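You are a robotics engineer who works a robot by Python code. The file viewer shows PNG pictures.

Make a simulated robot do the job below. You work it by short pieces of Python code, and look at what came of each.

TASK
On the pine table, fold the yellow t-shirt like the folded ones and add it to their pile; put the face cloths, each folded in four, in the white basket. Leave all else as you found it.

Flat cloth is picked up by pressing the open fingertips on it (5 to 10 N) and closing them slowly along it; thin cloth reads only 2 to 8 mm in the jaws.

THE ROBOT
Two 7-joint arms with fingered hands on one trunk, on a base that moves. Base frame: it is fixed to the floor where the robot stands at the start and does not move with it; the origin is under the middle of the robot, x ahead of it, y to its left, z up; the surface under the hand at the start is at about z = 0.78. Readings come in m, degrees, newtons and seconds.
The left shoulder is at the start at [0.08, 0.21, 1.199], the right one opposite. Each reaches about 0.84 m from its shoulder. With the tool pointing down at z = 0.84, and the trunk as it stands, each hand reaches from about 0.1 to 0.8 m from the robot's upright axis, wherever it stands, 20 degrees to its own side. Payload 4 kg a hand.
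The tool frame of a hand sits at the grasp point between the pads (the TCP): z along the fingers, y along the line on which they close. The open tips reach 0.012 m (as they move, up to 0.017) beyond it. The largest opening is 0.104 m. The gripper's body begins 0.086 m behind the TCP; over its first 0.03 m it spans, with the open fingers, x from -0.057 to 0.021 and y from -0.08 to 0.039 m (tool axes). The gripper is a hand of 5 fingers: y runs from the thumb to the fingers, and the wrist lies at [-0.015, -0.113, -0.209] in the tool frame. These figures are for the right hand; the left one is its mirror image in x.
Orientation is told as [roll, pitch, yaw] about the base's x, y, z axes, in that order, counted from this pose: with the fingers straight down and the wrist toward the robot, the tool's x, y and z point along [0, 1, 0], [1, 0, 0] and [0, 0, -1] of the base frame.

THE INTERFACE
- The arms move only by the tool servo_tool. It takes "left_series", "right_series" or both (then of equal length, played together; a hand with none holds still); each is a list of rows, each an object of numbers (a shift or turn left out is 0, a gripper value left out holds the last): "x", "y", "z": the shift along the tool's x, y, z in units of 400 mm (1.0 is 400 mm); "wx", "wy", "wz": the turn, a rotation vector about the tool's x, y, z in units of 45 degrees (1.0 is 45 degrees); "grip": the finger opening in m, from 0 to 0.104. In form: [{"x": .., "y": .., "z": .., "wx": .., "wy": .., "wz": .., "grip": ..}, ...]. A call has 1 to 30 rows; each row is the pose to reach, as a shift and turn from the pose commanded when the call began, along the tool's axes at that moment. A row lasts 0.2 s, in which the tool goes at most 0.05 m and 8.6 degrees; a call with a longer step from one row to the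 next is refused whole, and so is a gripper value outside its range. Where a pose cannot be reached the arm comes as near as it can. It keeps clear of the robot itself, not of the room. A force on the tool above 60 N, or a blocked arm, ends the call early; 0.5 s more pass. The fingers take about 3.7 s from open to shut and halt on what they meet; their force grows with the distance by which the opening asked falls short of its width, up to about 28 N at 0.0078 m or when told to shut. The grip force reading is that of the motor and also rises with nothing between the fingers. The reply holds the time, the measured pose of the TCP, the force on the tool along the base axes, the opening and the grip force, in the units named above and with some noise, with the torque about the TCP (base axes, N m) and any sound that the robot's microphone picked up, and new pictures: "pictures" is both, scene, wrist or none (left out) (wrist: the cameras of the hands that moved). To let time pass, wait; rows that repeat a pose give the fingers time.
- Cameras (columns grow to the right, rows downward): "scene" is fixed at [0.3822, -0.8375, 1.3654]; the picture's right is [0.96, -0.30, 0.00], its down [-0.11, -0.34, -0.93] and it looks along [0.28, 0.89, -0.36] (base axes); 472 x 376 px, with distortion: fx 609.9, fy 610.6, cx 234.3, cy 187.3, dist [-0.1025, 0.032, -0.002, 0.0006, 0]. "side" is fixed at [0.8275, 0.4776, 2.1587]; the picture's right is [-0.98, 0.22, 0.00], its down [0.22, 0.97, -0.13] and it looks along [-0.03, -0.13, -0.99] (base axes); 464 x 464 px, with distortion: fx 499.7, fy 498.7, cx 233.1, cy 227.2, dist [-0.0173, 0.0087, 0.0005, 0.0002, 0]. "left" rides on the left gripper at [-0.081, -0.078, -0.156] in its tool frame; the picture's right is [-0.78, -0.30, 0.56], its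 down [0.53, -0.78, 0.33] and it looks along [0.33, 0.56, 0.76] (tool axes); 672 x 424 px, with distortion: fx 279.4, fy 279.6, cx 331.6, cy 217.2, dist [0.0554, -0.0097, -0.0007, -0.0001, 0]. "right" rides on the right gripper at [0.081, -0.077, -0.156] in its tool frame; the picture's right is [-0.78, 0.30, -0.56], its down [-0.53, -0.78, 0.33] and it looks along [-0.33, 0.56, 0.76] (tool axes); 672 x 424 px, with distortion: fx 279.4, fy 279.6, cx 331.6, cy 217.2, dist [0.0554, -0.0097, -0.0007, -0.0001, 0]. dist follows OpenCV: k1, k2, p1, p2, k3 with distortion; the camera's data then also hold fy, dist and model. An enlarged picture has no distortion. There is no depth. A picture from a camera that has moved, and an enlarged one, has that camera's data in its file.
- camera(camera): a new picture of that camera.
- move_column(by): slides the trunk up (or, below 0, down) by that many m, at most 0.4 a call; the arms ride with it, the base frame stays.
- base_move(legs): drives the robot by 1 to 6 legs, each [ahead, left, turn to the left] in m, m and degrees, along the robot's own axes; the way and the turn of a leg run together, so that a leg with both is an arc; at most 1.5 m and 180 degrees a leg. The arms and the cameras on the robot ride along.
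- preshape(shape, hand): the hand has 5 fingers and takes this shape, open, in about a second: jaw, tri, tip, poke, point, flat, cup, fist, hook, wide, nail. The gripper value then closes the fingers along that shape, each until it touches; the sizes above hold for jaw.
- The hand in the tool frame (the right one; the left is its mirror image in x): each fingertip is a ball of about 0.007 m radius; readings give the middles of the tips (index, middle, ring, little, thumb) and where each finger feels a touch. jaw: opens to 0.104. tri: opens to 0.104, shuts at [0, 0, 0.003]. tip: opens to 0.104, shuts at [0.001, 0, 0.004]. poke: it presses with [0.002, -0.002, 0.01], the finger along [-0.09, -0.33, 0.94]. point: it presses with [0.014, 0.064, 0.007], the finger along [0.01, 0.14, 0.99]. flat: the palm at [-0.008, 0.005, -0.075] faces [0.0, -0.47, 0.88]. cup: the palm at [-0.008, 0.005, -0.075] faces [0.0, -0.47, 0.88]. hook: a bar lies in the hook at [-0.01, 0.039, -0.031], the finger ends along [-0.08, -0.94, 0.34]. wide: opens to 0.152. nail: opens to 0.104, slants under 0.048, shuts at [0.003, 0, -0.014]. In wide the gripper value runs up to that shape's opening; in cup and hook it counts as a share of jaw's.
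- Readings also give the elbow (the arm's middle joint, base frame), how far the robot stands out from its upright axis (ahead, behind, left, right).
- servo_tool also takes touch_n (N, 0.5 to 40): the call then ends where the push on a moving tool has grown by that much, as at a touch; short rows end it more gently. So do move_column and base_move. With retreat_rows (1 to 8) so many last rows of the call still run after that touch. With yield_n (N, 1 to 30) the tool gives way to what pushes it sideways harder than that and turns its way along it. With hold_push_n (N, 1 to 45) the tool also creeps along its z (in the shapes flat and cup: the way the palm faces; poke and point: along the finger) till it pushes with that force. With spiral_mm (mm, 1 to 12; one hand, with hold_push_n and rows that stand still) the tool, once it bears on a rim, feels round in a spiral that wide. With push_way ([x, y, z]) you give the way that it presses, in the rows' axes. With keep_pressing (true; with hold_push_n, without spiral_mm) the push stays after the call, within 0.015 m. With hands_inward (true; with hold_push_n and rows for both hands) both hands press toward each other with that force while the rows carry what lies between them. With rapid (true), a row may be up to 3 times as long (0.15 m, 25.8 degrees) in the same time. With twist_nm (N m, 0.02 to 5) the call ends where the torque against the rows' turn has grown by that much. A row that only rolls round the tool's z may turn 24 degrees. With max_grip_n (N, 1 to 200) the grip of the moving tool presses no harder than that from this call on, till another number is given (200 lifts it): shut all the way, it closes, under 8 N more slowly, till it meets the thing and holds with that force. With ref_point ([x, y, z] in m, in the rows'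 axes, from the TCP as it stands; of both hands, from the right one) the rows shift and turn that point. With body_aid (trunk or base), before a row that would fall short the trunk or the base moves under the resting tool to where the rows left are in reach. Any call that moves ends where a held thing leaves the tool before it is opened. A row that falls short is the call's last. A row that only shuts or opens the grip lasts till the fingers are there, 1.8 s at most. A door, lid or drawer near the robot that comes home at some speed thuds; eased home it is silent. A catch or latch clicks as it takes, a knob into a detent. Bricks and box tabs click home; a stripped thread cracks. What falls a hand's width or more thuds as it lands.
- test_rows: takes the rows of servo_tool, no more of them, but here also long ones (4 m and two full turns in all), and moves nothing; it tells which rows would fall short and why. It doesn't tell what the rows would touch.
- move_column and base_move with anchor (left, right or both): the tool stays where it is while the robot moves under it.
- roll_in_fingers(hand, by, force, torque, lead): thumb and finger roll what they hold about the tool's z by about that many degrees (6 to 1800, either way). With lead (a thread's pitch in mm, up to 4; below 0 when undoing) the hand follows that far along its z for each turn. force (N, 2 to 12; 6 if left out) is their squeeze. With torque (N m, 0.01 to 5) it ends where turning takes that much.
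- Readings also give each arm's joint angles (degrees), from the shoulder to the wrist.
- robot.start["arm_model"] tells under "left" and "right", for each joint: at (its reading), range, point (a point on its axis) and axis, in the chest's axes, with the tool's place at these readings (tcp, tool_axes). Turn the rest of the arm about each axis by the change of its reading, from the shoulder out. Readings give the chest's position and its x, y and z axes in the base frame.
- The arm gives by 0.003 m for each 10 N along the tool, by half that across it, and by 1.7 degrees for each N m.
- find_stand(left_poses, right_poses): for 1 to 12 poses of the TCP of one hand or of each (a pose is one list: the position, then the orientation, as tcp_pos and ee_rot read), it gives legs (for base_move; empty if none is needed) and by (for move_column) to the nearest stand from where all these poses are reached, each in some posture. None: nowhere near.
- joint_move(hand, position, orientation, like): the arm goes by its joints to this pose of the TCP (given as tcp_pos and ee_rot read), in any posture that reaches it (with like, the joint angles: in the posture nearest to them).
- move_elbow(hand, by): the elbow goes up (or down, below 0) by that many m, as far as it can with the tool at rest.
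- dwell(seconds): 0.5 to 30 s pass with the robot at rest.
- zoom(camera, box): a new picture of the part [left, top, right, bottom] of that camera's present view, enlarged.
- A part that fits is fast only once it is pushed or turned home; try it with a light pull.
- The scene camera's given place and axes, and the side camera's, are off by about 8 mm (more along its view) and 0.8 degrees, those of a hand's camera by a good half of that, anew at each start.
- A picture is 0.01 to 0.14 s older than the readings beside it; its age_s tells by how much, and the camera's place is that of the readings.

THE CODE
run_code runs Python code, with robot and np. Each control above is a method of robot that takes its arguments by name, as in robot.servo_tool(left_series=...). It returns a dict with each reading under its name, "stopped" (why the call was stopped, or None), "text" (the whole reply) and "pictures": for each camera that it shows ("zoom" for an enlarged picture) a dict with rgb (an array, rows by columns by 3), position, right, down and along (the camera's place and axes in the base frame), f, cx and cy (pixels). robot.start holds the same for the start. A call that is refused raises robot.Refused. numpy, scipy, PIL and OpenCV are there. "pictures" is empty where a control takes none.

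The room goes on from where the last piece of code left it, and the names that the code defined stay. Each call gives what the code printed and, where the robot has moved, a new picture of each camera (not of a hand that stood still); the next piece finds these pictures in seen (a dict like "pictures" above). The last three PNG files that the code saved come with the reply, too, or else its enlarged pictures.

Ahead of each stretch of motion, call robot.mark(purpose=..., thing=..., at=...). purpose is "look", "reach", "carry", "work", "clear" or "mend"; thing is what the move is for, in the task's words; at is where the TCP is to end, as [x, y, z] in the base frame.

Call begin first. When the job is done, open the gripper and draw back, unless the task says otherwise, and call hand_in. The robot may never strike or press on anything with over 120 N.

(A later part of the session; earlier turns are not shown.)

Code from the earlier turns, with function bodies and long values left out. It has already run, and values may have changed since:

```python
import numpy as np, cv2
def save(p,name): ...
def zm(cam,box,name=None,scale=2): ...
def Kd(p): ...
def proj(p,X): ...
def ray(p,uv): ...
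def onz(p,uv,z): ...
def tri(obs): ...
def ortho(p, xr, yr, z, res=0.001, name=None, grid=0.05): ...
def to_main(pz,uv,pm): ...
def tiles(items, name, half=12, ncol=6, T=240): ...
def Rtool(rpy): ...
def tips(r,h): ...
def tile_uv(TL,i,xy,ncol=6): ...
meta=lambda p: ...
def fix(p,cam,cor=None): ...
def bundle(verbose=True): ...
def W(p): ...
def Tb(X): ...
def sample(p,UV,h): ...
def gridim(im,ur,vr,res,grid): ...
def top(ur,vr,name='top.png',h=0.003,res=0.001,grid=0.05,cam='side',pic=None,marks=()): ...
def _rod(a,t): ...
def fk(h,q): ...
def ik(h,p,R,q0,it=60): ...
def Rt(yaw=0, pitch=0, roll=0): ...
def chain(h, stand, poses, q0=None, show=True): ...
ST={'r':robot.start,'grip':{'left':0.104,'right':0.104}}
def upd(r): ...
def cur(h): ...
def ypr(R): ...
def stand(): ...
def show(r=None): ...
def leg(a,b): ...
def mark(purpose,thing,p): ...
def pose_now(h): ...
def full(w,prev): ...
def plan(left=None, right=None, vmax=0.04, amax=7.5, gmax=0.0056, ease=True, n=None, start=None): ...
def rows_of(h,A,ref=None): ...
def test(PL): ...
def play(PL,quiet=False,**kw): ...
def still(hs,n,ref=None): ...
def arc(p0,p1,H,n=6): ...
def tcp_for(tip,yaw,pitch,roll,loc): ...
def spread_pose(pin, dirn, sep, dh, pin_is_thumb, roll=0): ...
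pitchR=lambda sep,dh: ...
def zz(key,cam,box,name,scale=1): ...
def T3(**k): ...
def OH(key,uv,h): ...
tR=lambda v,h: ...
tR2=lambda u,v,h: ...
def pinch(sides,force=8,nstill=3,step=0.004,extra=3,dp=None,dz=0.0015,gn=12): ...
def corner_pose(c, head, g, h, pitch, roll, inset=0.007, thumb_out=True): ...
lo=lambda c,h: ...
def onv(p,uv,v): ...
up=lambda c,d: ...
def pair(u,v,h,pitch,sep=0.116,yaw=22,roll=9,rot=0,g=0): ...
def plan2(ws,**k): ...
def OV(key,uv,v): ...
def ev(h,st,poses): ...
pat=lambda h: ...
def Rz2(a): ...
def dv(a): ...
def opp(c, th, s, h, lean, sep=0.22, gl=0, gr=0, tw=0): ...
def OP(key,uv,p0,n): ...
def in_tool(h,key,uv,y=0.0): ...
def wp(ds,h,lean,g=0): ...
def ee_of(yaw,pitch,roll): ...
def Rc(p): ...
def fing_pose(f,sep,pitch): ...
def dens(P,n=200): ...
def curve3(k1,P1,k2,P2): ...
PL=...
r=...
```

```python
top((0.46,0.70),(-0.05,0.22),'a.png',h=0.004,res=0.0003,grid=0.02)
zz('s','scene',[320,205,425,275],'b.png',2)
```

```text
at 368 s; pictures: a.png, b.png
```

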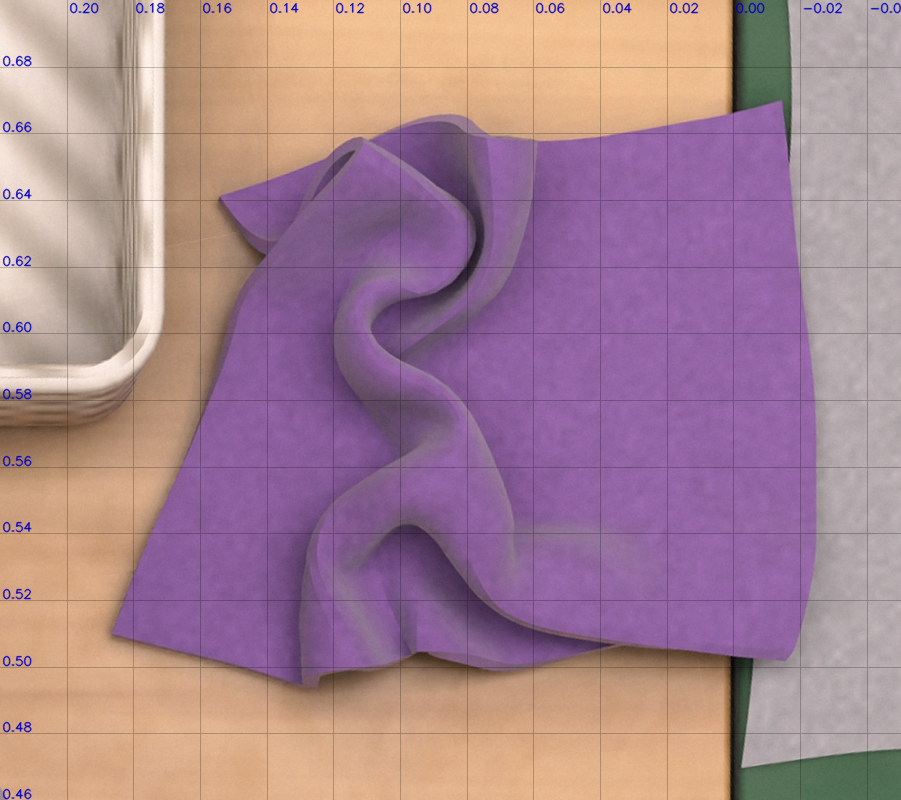

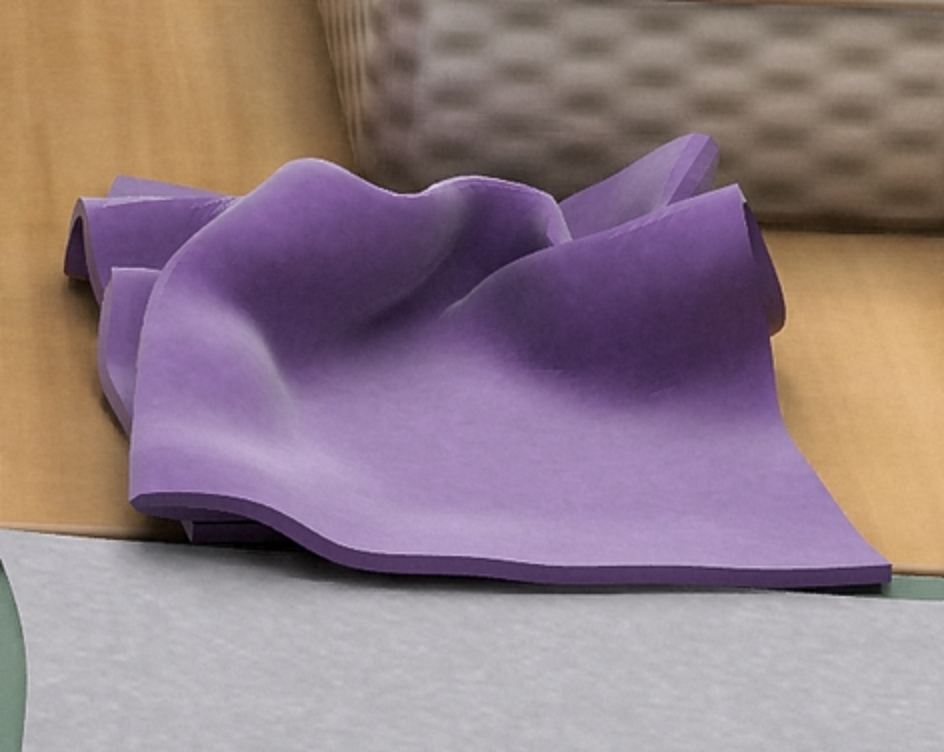

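```python
def corner_f(c,yaw,g,h,pitch=3,roll=0,inset=0.012,lat=0.002):
    # right hand, fingers on the corner's tip, thumb inside
    p=np.array(c)-dv(yaw)*(inset+(g+0.0145)/2)+dv(yaw+90)*lat
    return (p[0],p[1],h,yaw,pitch,roll,g)
cP=(0.5095,0.187); gp=corner_f(cP,108,0.03,0.0175,roll=-2)
mark('reach','purple face cloth',gp)
PL=plan(right=[(0.51,0.21,0.13,60,10,0,0.034),(gp[0]-0.004,gp[1],0.06,102,4,-2,0.03),gp],left=[(0.42,0.62,0.22,-18,6,-40,0.04),(0.41,0.61,0.2,-12,2,-60,0.04),(0.41,0.60,0.19,-10,0,-68,0.04)],vmax=0.035)
r=test(PL)
if 'every row' in r['text']:
    r=play(PL,quiet=True)
    zm('right',[230,140,450,340],'b.png',1)
    r=pinch({'right':-1},force=7,dp={'right':2})
    zz('r','right',[230,140,450,340],'c.png',2)
    zz('s','scene',[300,170,420,270],'a.png',2)
```

```text
rows 16 | every row is in reach
left fingertips at the last pose, as now bent (base frame): [[1.056, 0.703, 0.974], [1.059, 0.709, 0.958], [1.065, 0.716, 0.944], [1.076, 0.73, 0.934], [1.007, 0.738, 0.969]]
right fingertips at the last pose, as now bent (base frame): [[0.961, 0.298, 0.795], [0.978, 0.297, 0.795], [0.995, 0.296, 0.8], [1.009, 0.296, 0.813], [0.963, 0.242, 0.793]]
stopped: None | t 375.0
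left uvh [0.4091 0.6003 0.1901] ypr [-10.1  -0.2 -68. ] F [ 1.  -1.7  0.5] gap 0.041 gf 0.1 q [20.5, 20.5, 14.4, 88.8, 70.8, -104.6, 1.7] elb [0.12 0.64 0.14]
right uvh [0.5226 0.1428 0.0166] ypr [108.3   5.3  -2. ] F [1.7 0.3 9.2] gap 0.0 gf 8.2 q [33.7, 65.9, -79.4, 22.7, 109.2, -91.0, -122.0] elb [0.28 0.04 0.3 ]
  > left_mean force: [0.41, -2.25, 0.1]
  > right_mean force: [2.71, -0.6, 5.67]
  > right joints allow a turn about the tool's z of: [270.0, -10.0]
stand [-0.032  0.398  3.4    1.209]
at 375 s; pictures: scene, right, left, side, b.png, c.png, a.png
```

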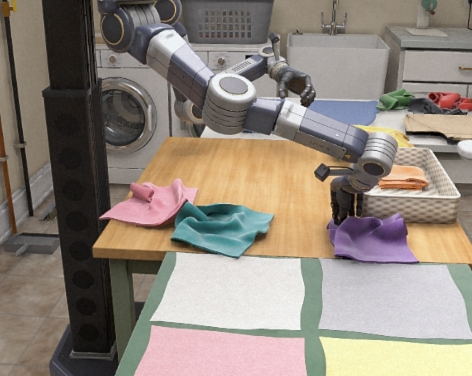

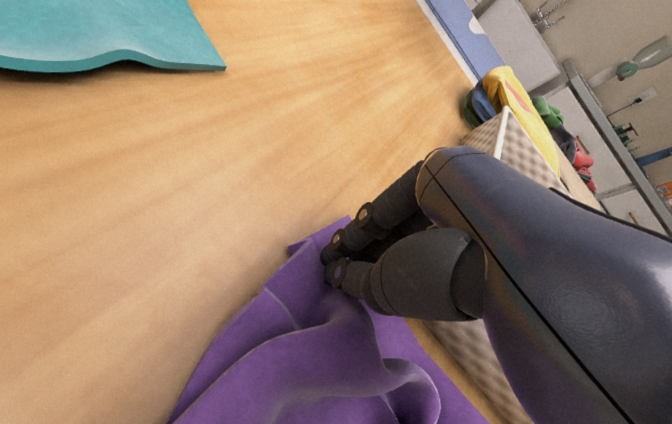

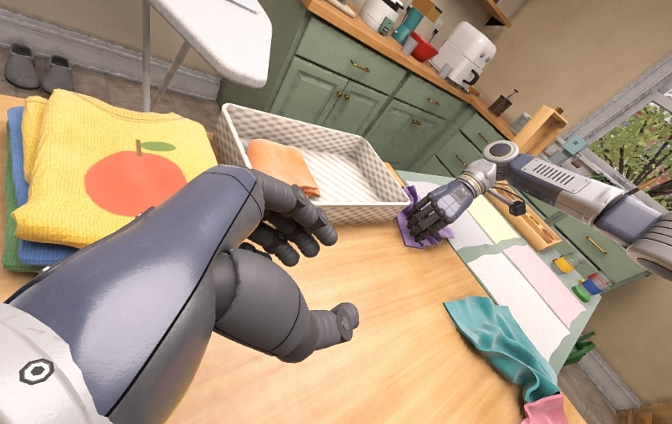

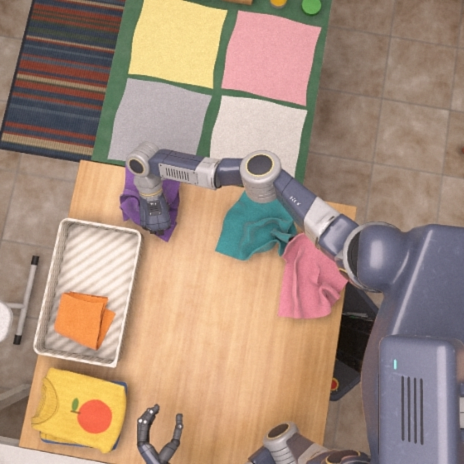

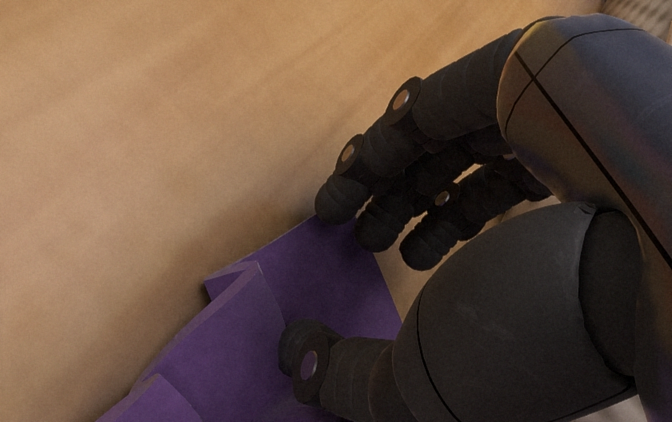

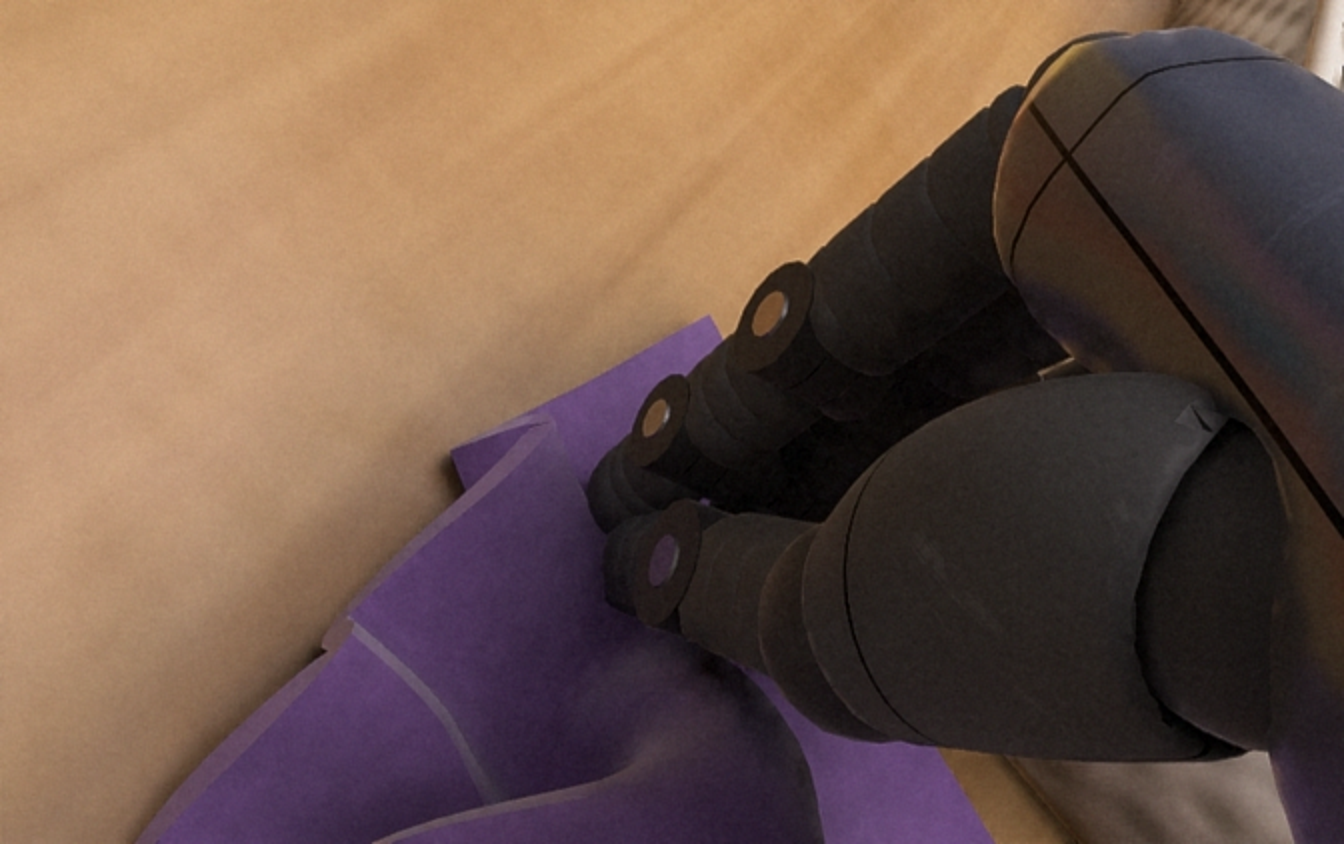

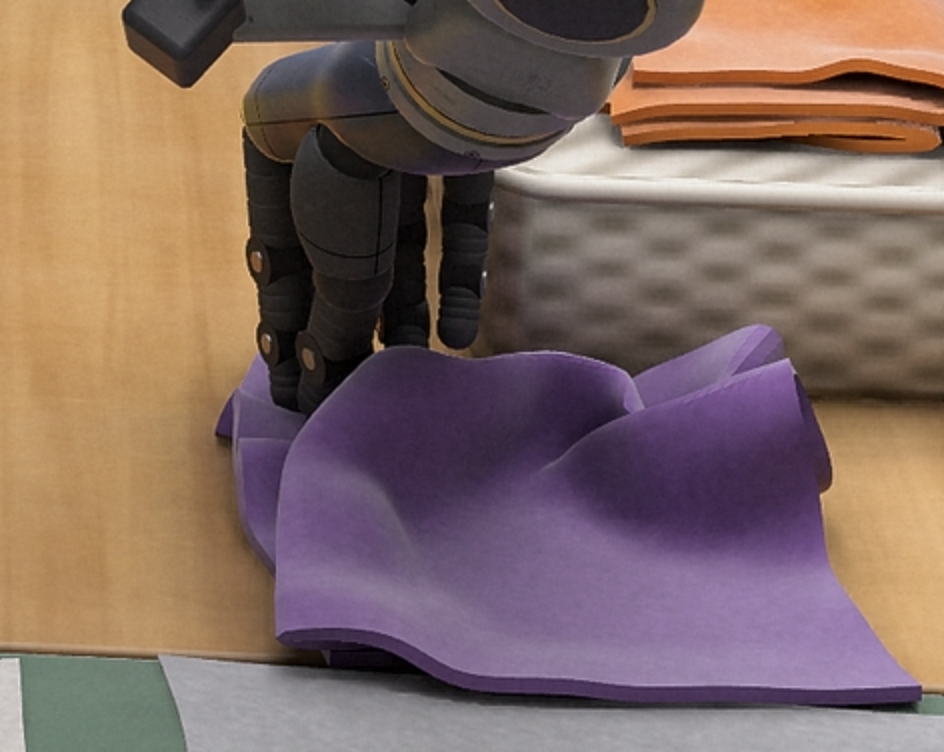

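```python
gp=corner_f(cP,110,0.032,0.0165,pitch=-4,roll=-1,inset=0.010)
mark('mend','purple face cloth',gp)
p=pose_now('right')
PL=plan(right=[(p[0],p[1],0.027,109,2,-2,0.008),(gp[0],gp[1],0.026,110,-4,-1,0.032),gp],vmax=0.02)
r=test(PL)
if 'every row' in r['text']:
    r=play(PL,quiet=True)
    r=play(still(['right'],4),hold_push_n=8)
    print(r['text']); print(Tb(tips(ST['r'],'right')).round(4))
    zz('r','right',[230,140,450,340],'c.png',2)
```

```text
rows 9 | every row is in reach
right fingertips at the last pose, as now bent (base frame): [[0.958, 0.276, 0.787], [0.976, 0.271, 0.787], [0.992, 0.269, 0.793], [1.007, 0.271, 0.805], [0.965, 0.268, 0.79]]
stopped: None | t 378.3
left uvh [0.4095 0.6    0.1902] ypr [-10.1  -0.2 -68. ] F [ 1.3 -2.5  0.8] gap 0.041 gf 0.0 q [20.5, 20.6, 14.4, 88.8, 70.8, -104.6, 1.8] elb [0.12 0.64 0.14]
right uvh [0.5188 0.154  0.0156] ypr [109.7  -4.   -1.1] F [ 1.  -2.6  8.4] gap 0.0322 gf 0.1 q [37.7, 65.8, -83.5, 38.5, 101.9, -84.3, -110.8] elb [0.27 0.02 0.3 ]
  > left_mean force: [0.18, -2.82, 0.74]
  > right_mean force: [0.1, -2.84, 8.68]
  > right joints allow a turn about the tool's z of: [270.0, -50.0]
stand [-0.032  0.398  3.4    1.208]
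t: 378.3
left_tcp_pos: [1.0335, 0.7236, 0.9702]
left_ee_rot: [-68.0, 0.2, -32.5]
left_wrist_force: [0.2, -2.8, 0.8]
left_mean force: [0.18, -2.82, 0.74]
left_wrist_torque: [0.28, -0.04, 0.2]
left_finger_gap: 0.041
left_grasp_force: 0.0
left_shape: jaw
left_fingertips: [[-0.006, 0.027, 0.004], [0.0119, 0.0273, 0.0041], [0.0288, 0.0278, -0.0005], [0.0425, 0.029, -0.0118], [0.0003, -0.0279, 0.0026]]
left_joint angles: [20.5, 20.6, 14.4, 88.8, 70.8, -104.6, 1.8]
left_elbow: [0.777, 0.873, 0.921]
right_tcp_pos: [0.9646, 0.2696, 0.7956]
right_ee_rot: [-1.1, 4.0, 87.3]
right_wrist_force: [-0.1, -2.8, 8.4]
right_mean force: [0.1, -2.84, 8.68]
right_wrist_torque: [0.33, 0.26, 0.07]
right_finger_gap: 0.0322
right_grasp_force: 0.1
right_shape: jaw
right_fingertips: [[0.0052, 0.0227, 0.004], [-0.0109, 0.0238, 0.0044], [-0.0268, 0.0238, -0.0001], [-0.0431, 0.026, -0.0124], [0.0004, -0.0236, 0.0027]]
right_joint angles: [37.7, 65.8, -83.5, 38.5, 101.9, -84.3, -110.8]
right_elbow: [0.685, 0.24, 1.084]
right joints allow a turn about the tool's z of: [270.0, -50.0]
trunk travel left (down, up): [-0.584, 0.256]
robot x, y, heading: [0.5487, 0.7047, -19.0]
stands out: [0.62, 0.27, 0.46, 0.46]
chest position: [0.5478, 0.7027, 1.2085]
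chest axes: [[0.9446, -0.3283, -0.0019], [0.3283, 0.9446, 0.0001], [0.0017, -0.0007, 1.0]]
[[0.5064 0.1733 0.0099]
 [0.5212 0.1798 0.0098]
 [0.536  0.1854 0.0146]
 [0.55   0.1937 0.027 ]
 [0.5264 0.1315 0.0145]]
at 378 s; pictures: scene, right, side, c.png
```

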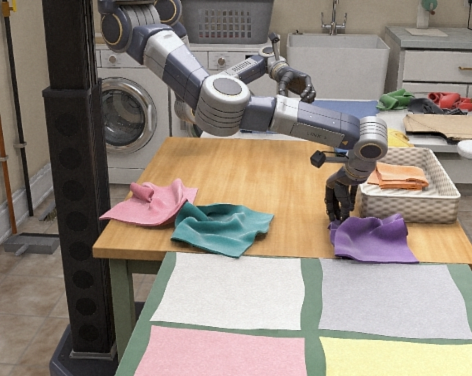

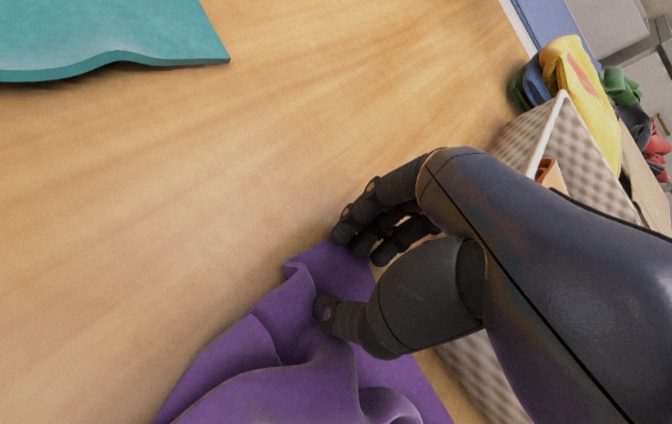

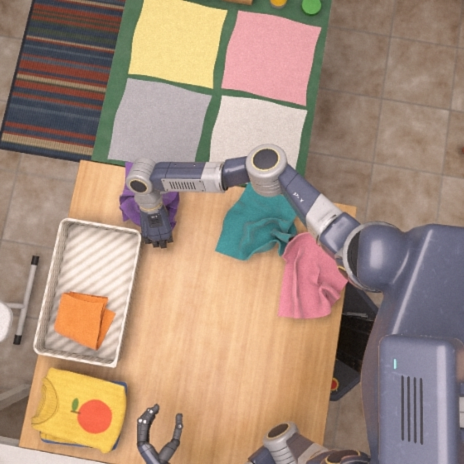

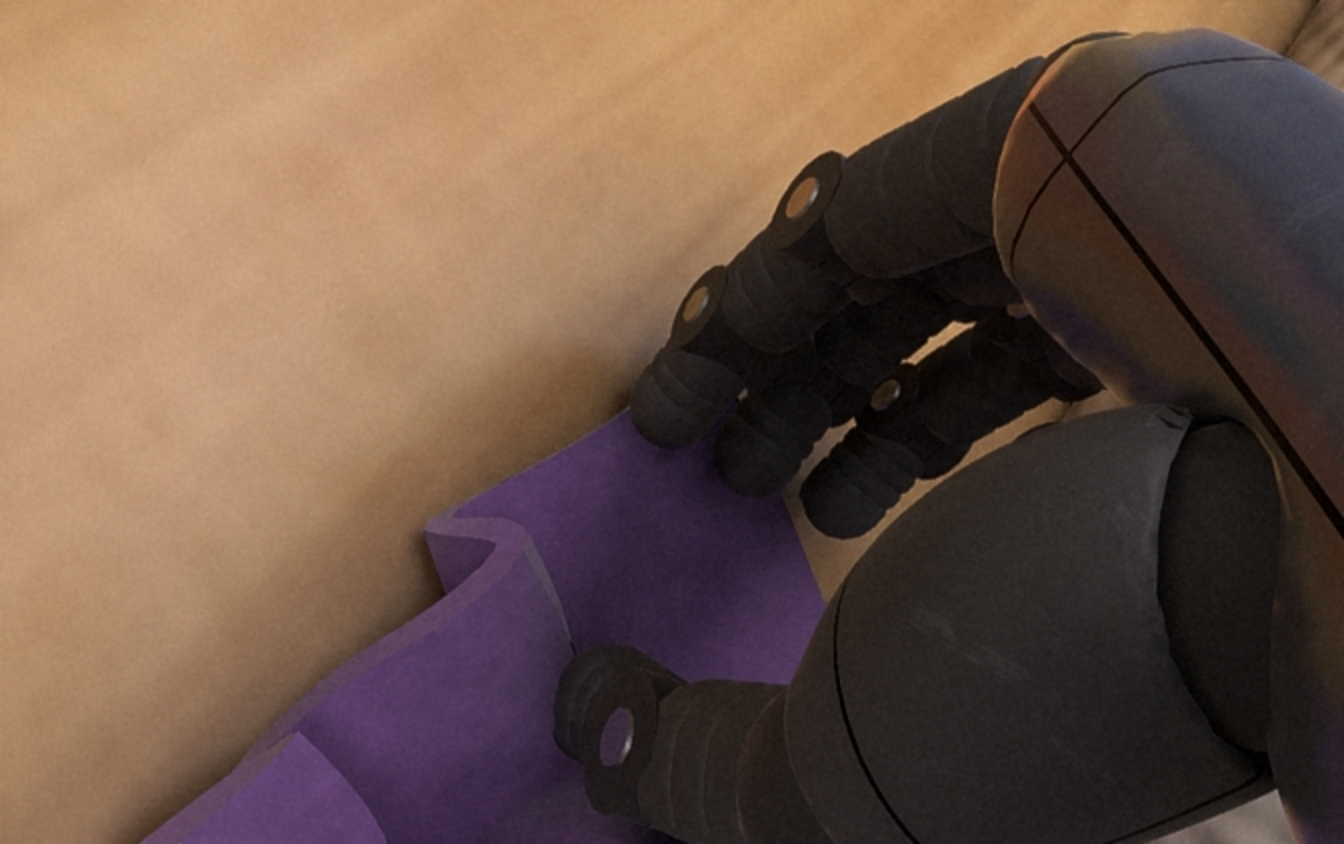

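```python
r=pinch({'right':-1},force=8,dp={'right':-6},nstill=1)
zz('r','right',[230,140,450,340],'c.png',2)
zz('l','left',[385,170,475,260],'a.png',2)
```

```text
stopped: None | t 380.9
left uvh [0.4095 0.6004 0.1901] ypr [-10.1  -0.2 -68. ] F [ 1.3 -2.5  0.7] gap 0.041 gf 0.0 q [20.5, 20.6, 14.4, 88.8, 70.8, -104.6, 1.8] elb [0.12 0.64 0.14]
right uvh [0.5233 0.1427 0.0144] ypr [109.8  -9.7  -0.8] F [0.1 2.6 8.4] gap 0.0131 gf 12.0 q [38.3, 66.8, -85.3, 41.3, 98.0, -82.0, -107.7] elb [0.27 0.02 0.31]
  > left_mean force: [0.17, -2.82, 0.74]
  > right_mean force: [0.91, 2.67, 8.59]
  > right joints allow a turn about the tool's z of: [270.0, -70.0]
stand [-0.032  0.398  3.4    1.208]
at 381 s; pictures: scene, right, side, c.png, a.png
```

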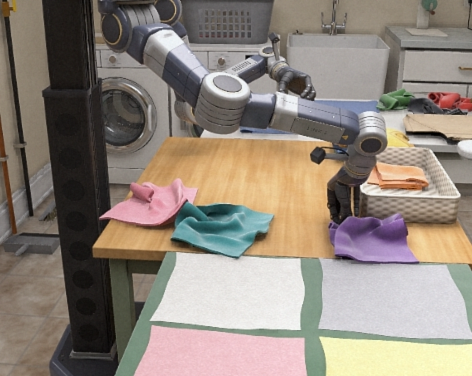

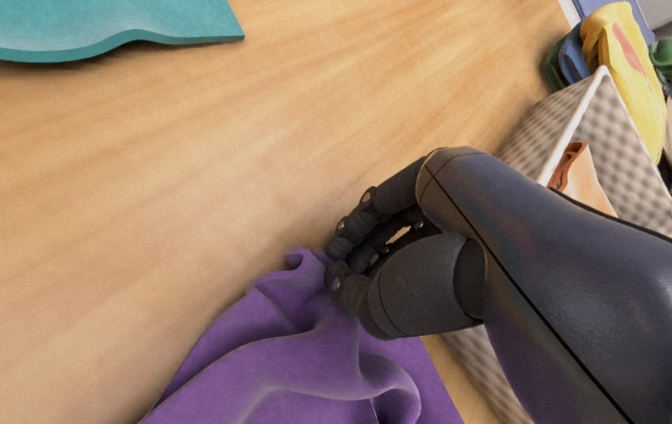

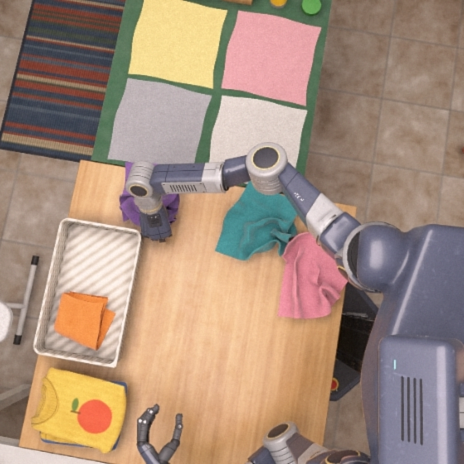

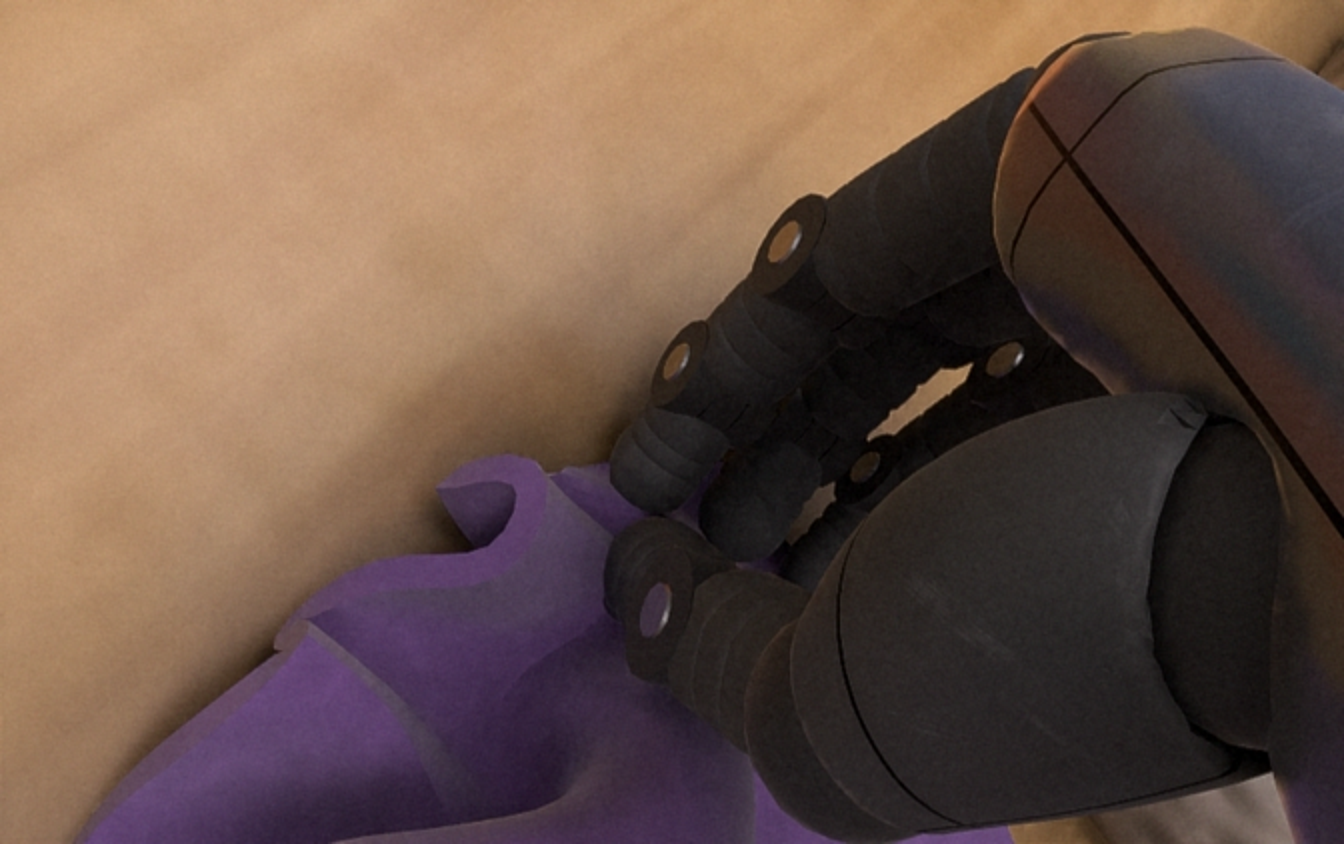

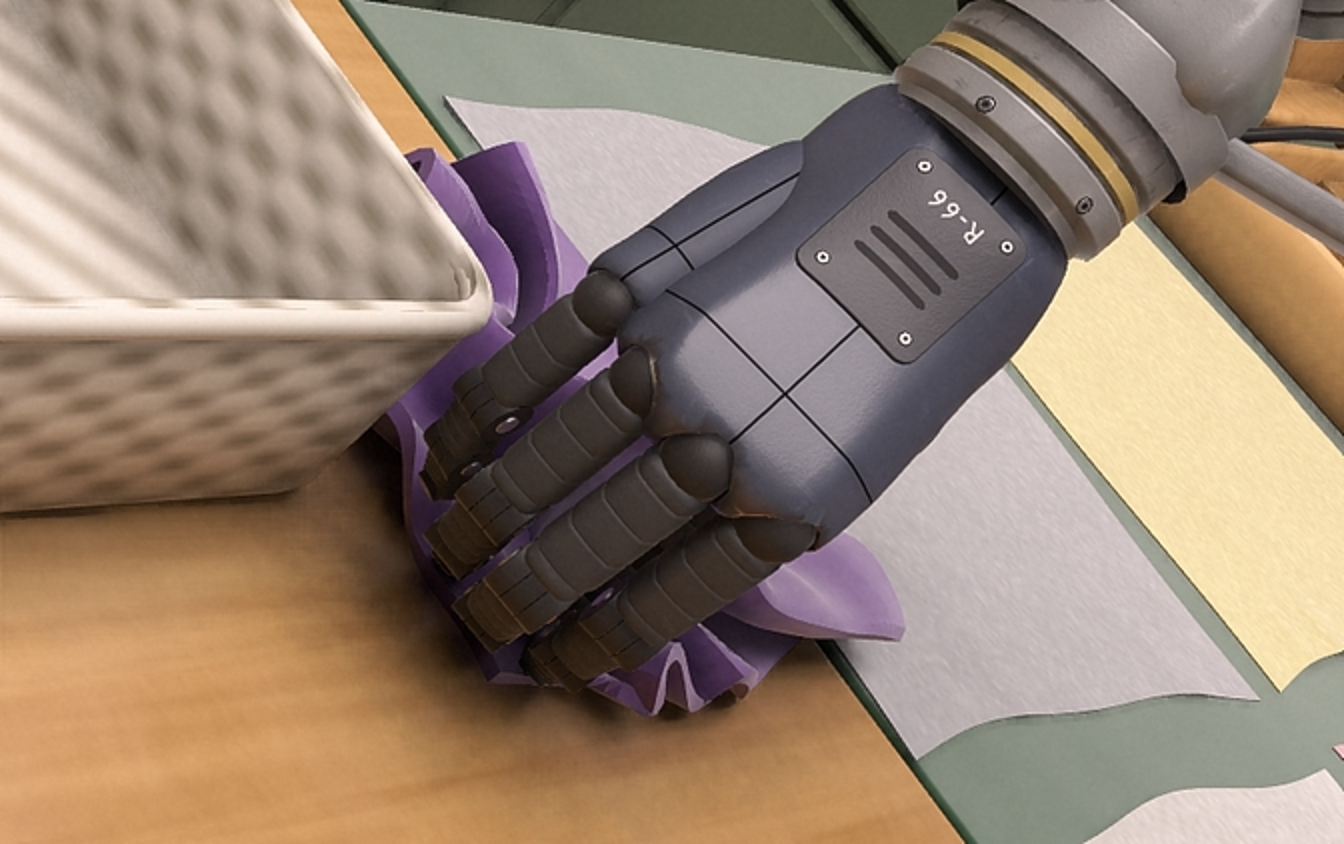

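```python
import inspect
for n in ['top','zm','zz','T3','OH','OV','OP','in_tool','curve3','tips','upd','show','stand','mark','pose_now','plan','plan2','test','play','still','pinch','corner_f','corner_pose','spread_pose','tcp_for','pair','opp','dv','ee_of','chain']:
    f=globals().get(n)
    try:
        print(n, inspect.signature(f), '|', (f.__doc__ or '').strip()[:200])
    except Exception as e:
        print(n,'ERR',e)
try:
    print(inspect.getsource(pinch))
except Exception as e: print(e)
print(pose_now('left'),pose_now('right'),stand())
top((-0.1,0.85),(-0.15,0.85),'t0.png')
```

```text
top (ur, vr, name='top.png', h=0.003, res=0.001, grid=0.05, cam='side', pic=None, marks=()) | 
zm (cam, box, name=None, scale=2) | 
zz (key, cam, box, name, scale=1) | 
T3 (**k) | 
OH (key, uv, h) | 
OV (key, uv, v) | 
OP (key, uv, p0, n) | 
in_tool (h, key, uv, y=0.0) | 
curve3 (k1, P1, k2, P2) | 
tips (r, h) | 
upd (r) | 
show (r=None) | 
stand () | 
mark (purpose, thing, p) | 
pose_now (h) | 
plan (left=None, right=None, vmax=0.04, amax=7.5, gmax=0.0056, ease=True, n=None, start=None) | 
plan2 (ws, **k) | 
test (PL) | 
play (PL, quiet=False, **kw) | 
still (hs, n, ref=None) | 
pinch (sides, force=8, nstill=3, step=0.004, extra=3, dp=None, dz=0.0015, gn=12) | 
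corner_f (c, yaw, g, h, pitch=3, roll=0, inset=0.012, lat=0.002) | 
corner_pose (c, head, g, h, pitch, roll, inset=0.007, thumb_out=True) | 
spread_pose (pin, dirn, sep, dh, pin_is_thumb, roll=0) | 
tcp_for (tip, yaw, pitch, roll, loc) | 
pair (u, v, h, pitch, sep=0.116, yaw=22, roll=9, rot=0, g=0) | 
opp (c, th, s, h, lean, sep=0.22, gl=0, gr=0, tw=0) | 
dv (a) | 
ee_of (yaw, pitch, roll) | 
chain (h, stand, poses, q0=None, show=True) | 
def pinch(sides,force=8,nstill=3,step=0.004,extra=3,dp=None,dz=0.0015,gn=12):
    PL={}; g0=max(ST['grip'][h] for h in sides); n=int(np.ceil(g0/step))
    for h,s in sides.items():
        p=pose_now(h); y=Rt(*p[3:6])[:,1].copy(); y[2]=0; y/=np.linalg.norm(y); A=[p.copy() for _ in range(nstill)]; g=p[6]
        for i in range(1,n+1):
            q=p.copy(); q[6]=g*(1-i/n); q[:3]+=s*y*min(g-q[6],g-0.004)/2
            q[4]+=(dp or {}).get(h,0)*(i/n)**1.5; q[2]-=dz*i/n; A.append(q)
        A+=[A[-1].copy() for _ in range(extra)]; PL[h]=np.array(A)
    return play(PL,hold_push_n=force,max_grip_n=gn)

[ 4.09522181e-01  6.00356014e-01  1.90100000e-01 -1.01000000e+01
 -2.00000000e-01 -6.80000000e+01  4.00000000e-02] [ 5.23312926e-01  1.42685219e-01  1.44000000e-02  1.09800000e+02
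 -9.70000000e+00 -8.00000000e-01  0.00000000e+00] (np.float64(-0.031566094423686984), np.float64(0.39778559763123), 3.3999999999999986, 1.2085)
at 381 s; pictures: t0.png
```

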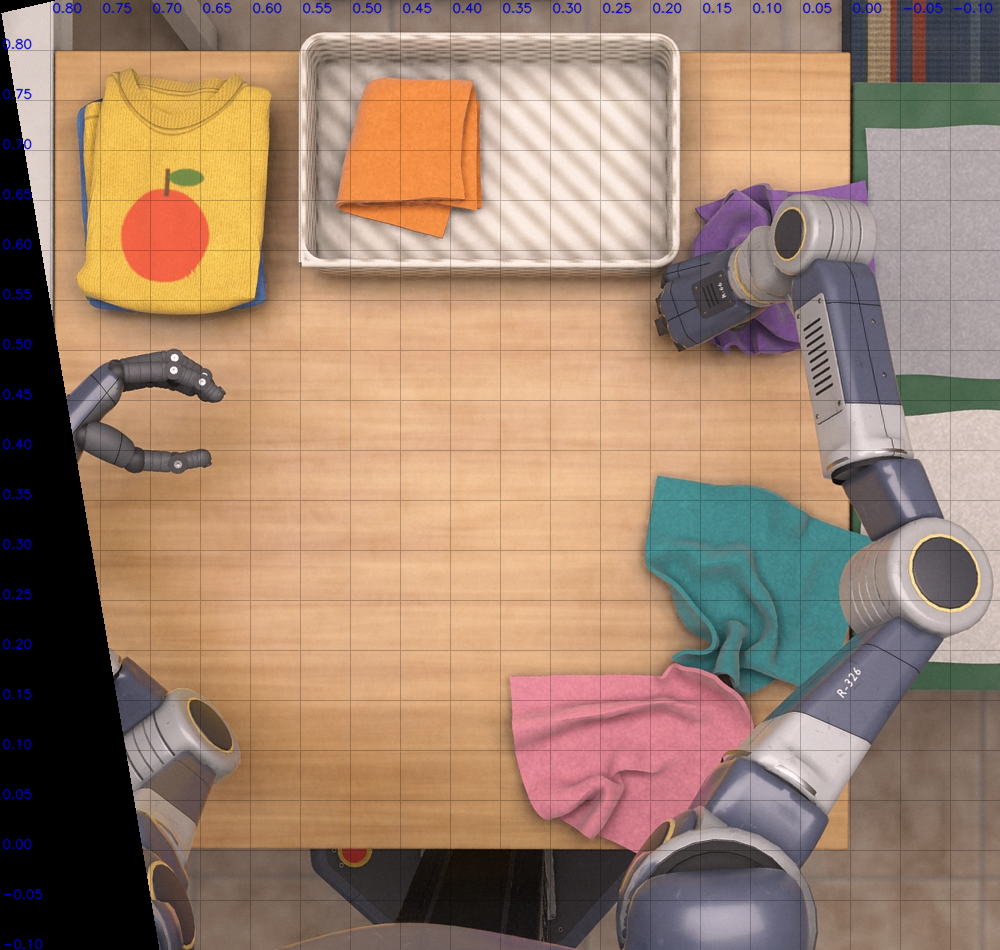

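```python
zz('r','right',[230,140,450,340],'a.png',1)
zm('scene',[0,0,472,376],'b.png',2)
```

```text
at 381 s; pictures: a.png, b.png
```

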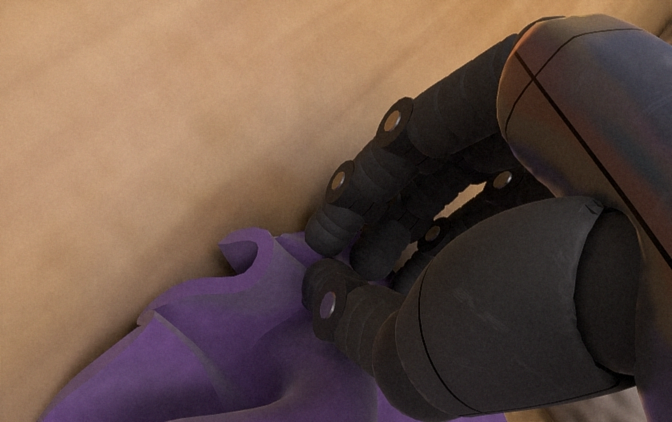

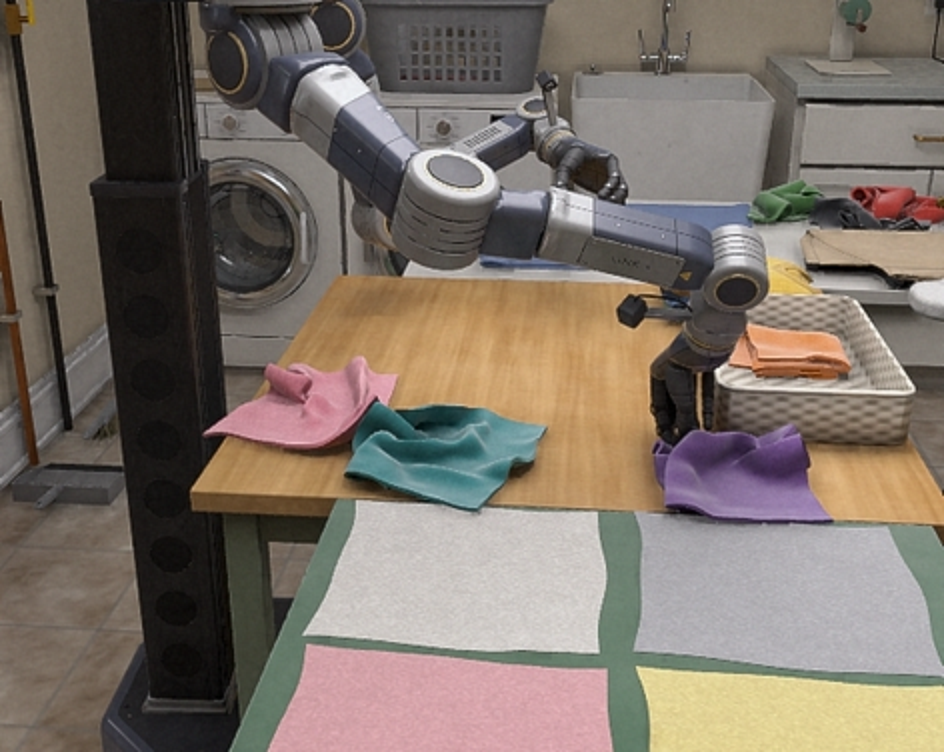

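```python
mark('carry','purple face cloth',(0.46,0.38,0.375))
r=upd(robot.move_column(by=0.07)); show(r)
zz('r','right',[200,120,480,380],'a.png',1)
zm('scene',[280,130,440,280],'b.png',2)
```

```text
stopped: None | t 382.3
left uvh [0.41   0.5996 0.2594] ypr [-10.1  -0.3 -68. ] F [ 2.7 -3.2  1. ] gap 0.041 gf 0.0 q [21.6, 20.3, 13.0, 88.8, 71.3, -104.2, 1.9] elb [0.11 0.64 0.21]
right uvh [0.5232 0.1407 0.0813] ypr [109.8  -9.9  -0.7] F [ 2.3 -1.9  0.8] gap 0.0123 gf 11.9 q [38.4, 66.6, -85.6, 41.3, 97.8, -81.8, -107.9] elb [0.27 0.02 0.38]
stand [-0.032  0.398  3.4    1.278]
at 382 s; pictures: scene, right, left, side, a.png, b.png
```

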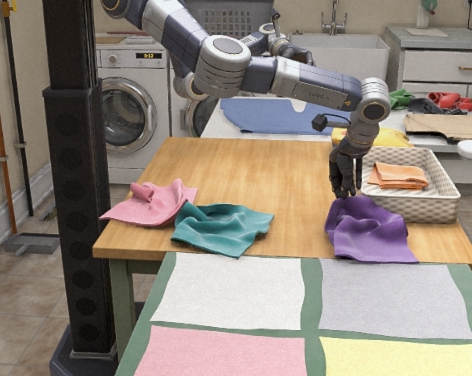

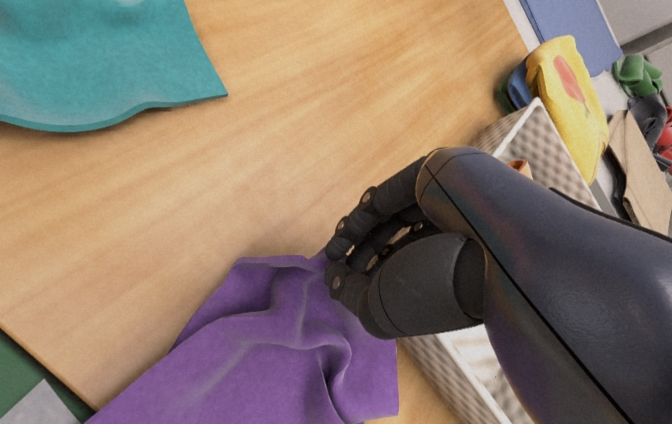

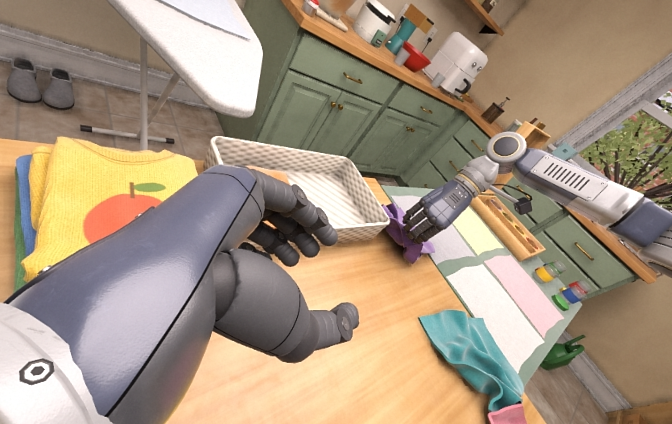

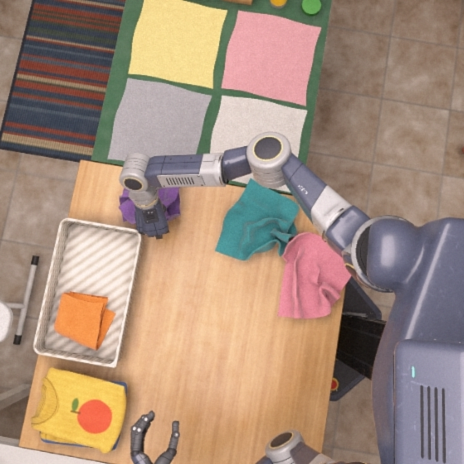

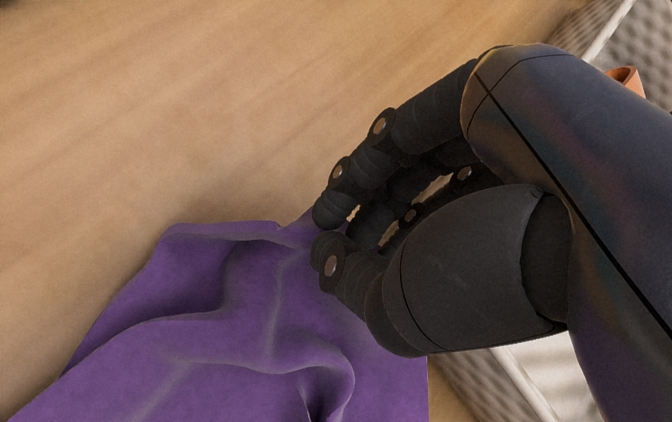

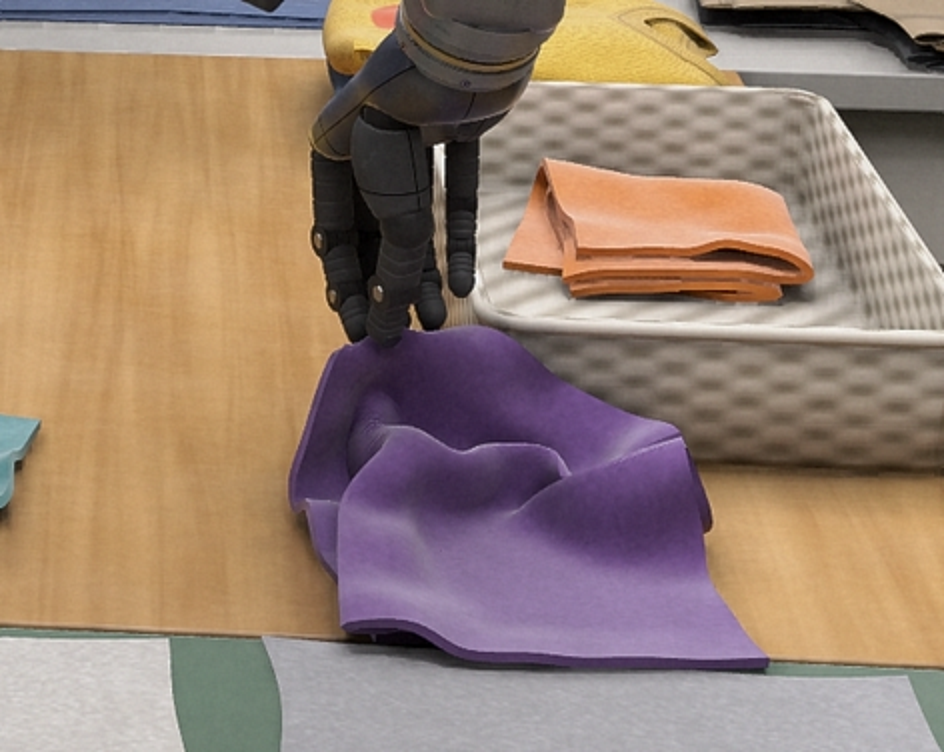

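```python
PL=plan(right=[(0.53,0.11,0.20,105,-8,0,0),(0.51,0.13,0.33,92,-3,0,0),(0.47,0.27,0.375,80,0,0,0),(0.45,0.39,0.375,72,0,0,0)],vmax=0.035)
t=test(PL)
if 'every row' in t['text']:
    r=play(PL,max_grip_n=12)
    zz('s','scene',[250,40,390,200],'a.png',1)
    zz('l','left',[230,60,560,330],'b.png',1)
    zz('t','side',[90,240,230,380],'c.png',1)
```

```text
rows 18 | every row is in reach
right fingertips at the last pose, as now bent (base frame): [[0.992, 0.528, 1.152], [1.005, 0.517, 1.153], [1.016, 0.504, 1.155], [1.029, 0.496, 1.167], [0.987, 0.513, 1.155]]
stopped: stopped in row 7 (right hand): the held thing left the tool; the commanded pose is now the measured one | t 384.2
left uvh [0.4098 0.5994 0.2598] ypr [-10.1  -0.2 -68. ] F [ 3.2 -2.2  1.1] gap 0.041 gf 0.0 q [21.6, 20.3, 13.0, 88.9, 71.3, -104.2, 1.8] elb [0.11 0.64 0.21]
right uvh [0.5211 0.117  0.2798] ypr [98.6 -5.4 -0.2] F [ 1.4 -1.3  1.9] gap 0.0019 gf 0.0 q [48.1, 82.7, -75.3, 54.8, 107.2, -96.5, -86.8] elb [ 0.25 -0.03  0.46]
  > right joints allow a turn about the tool's z of: [250.0, -80.0]
  > stopped in row 7 (right hand): the held thing left the tool; the commanded pose is now the measured one
stand [-0.032  0.398  3.4    1.279]
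at 384 s; pictures: scene, right, side, a.png, b.png, c.png
```

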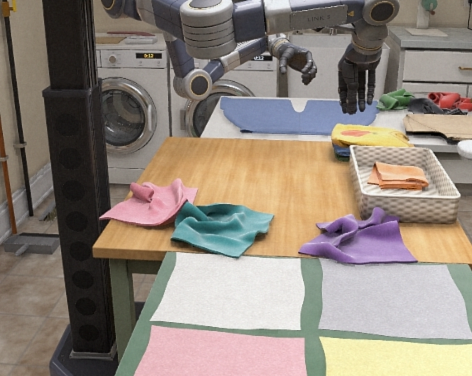

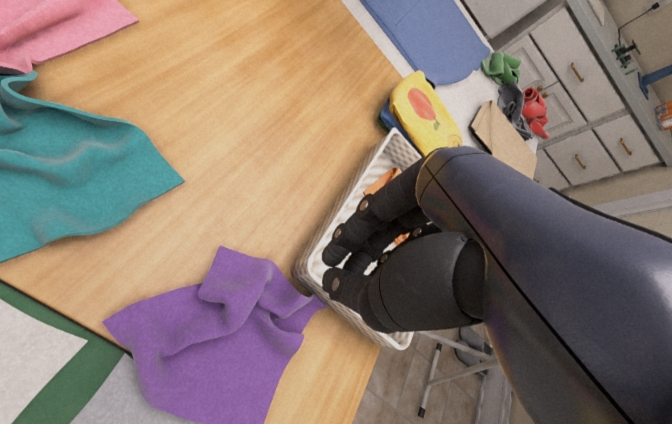

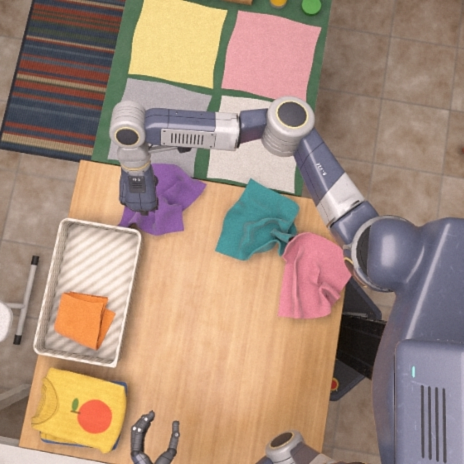

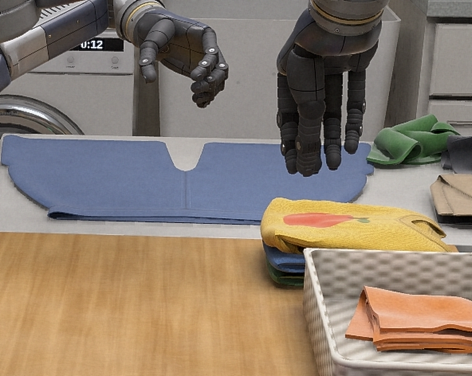

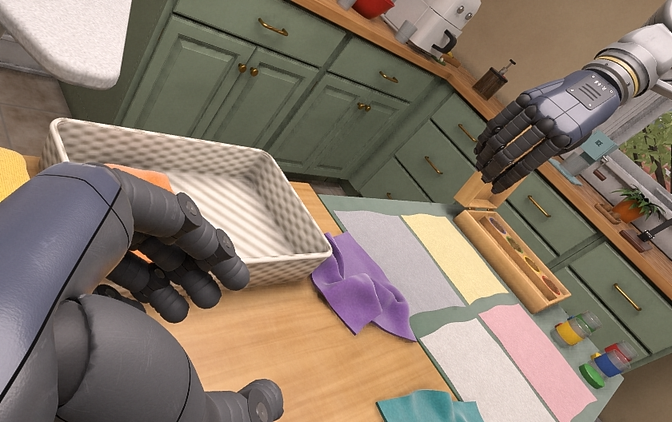

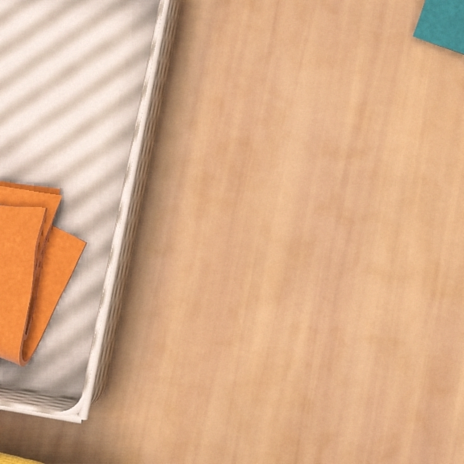

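```python
top((0.33,0.72),(-0.06,0.30),'a.png',res=0.0005,grid=0.02,cam='side')
top((0.33,0.72),(-0.06,0.30),'b.png',res=0.0005,grid=0.02,cam='right')
zz('s','scene',[285,185,435,280],'c.png',2)
```

```text
at 384 s; pictures: a.png, b.png, c.png
```

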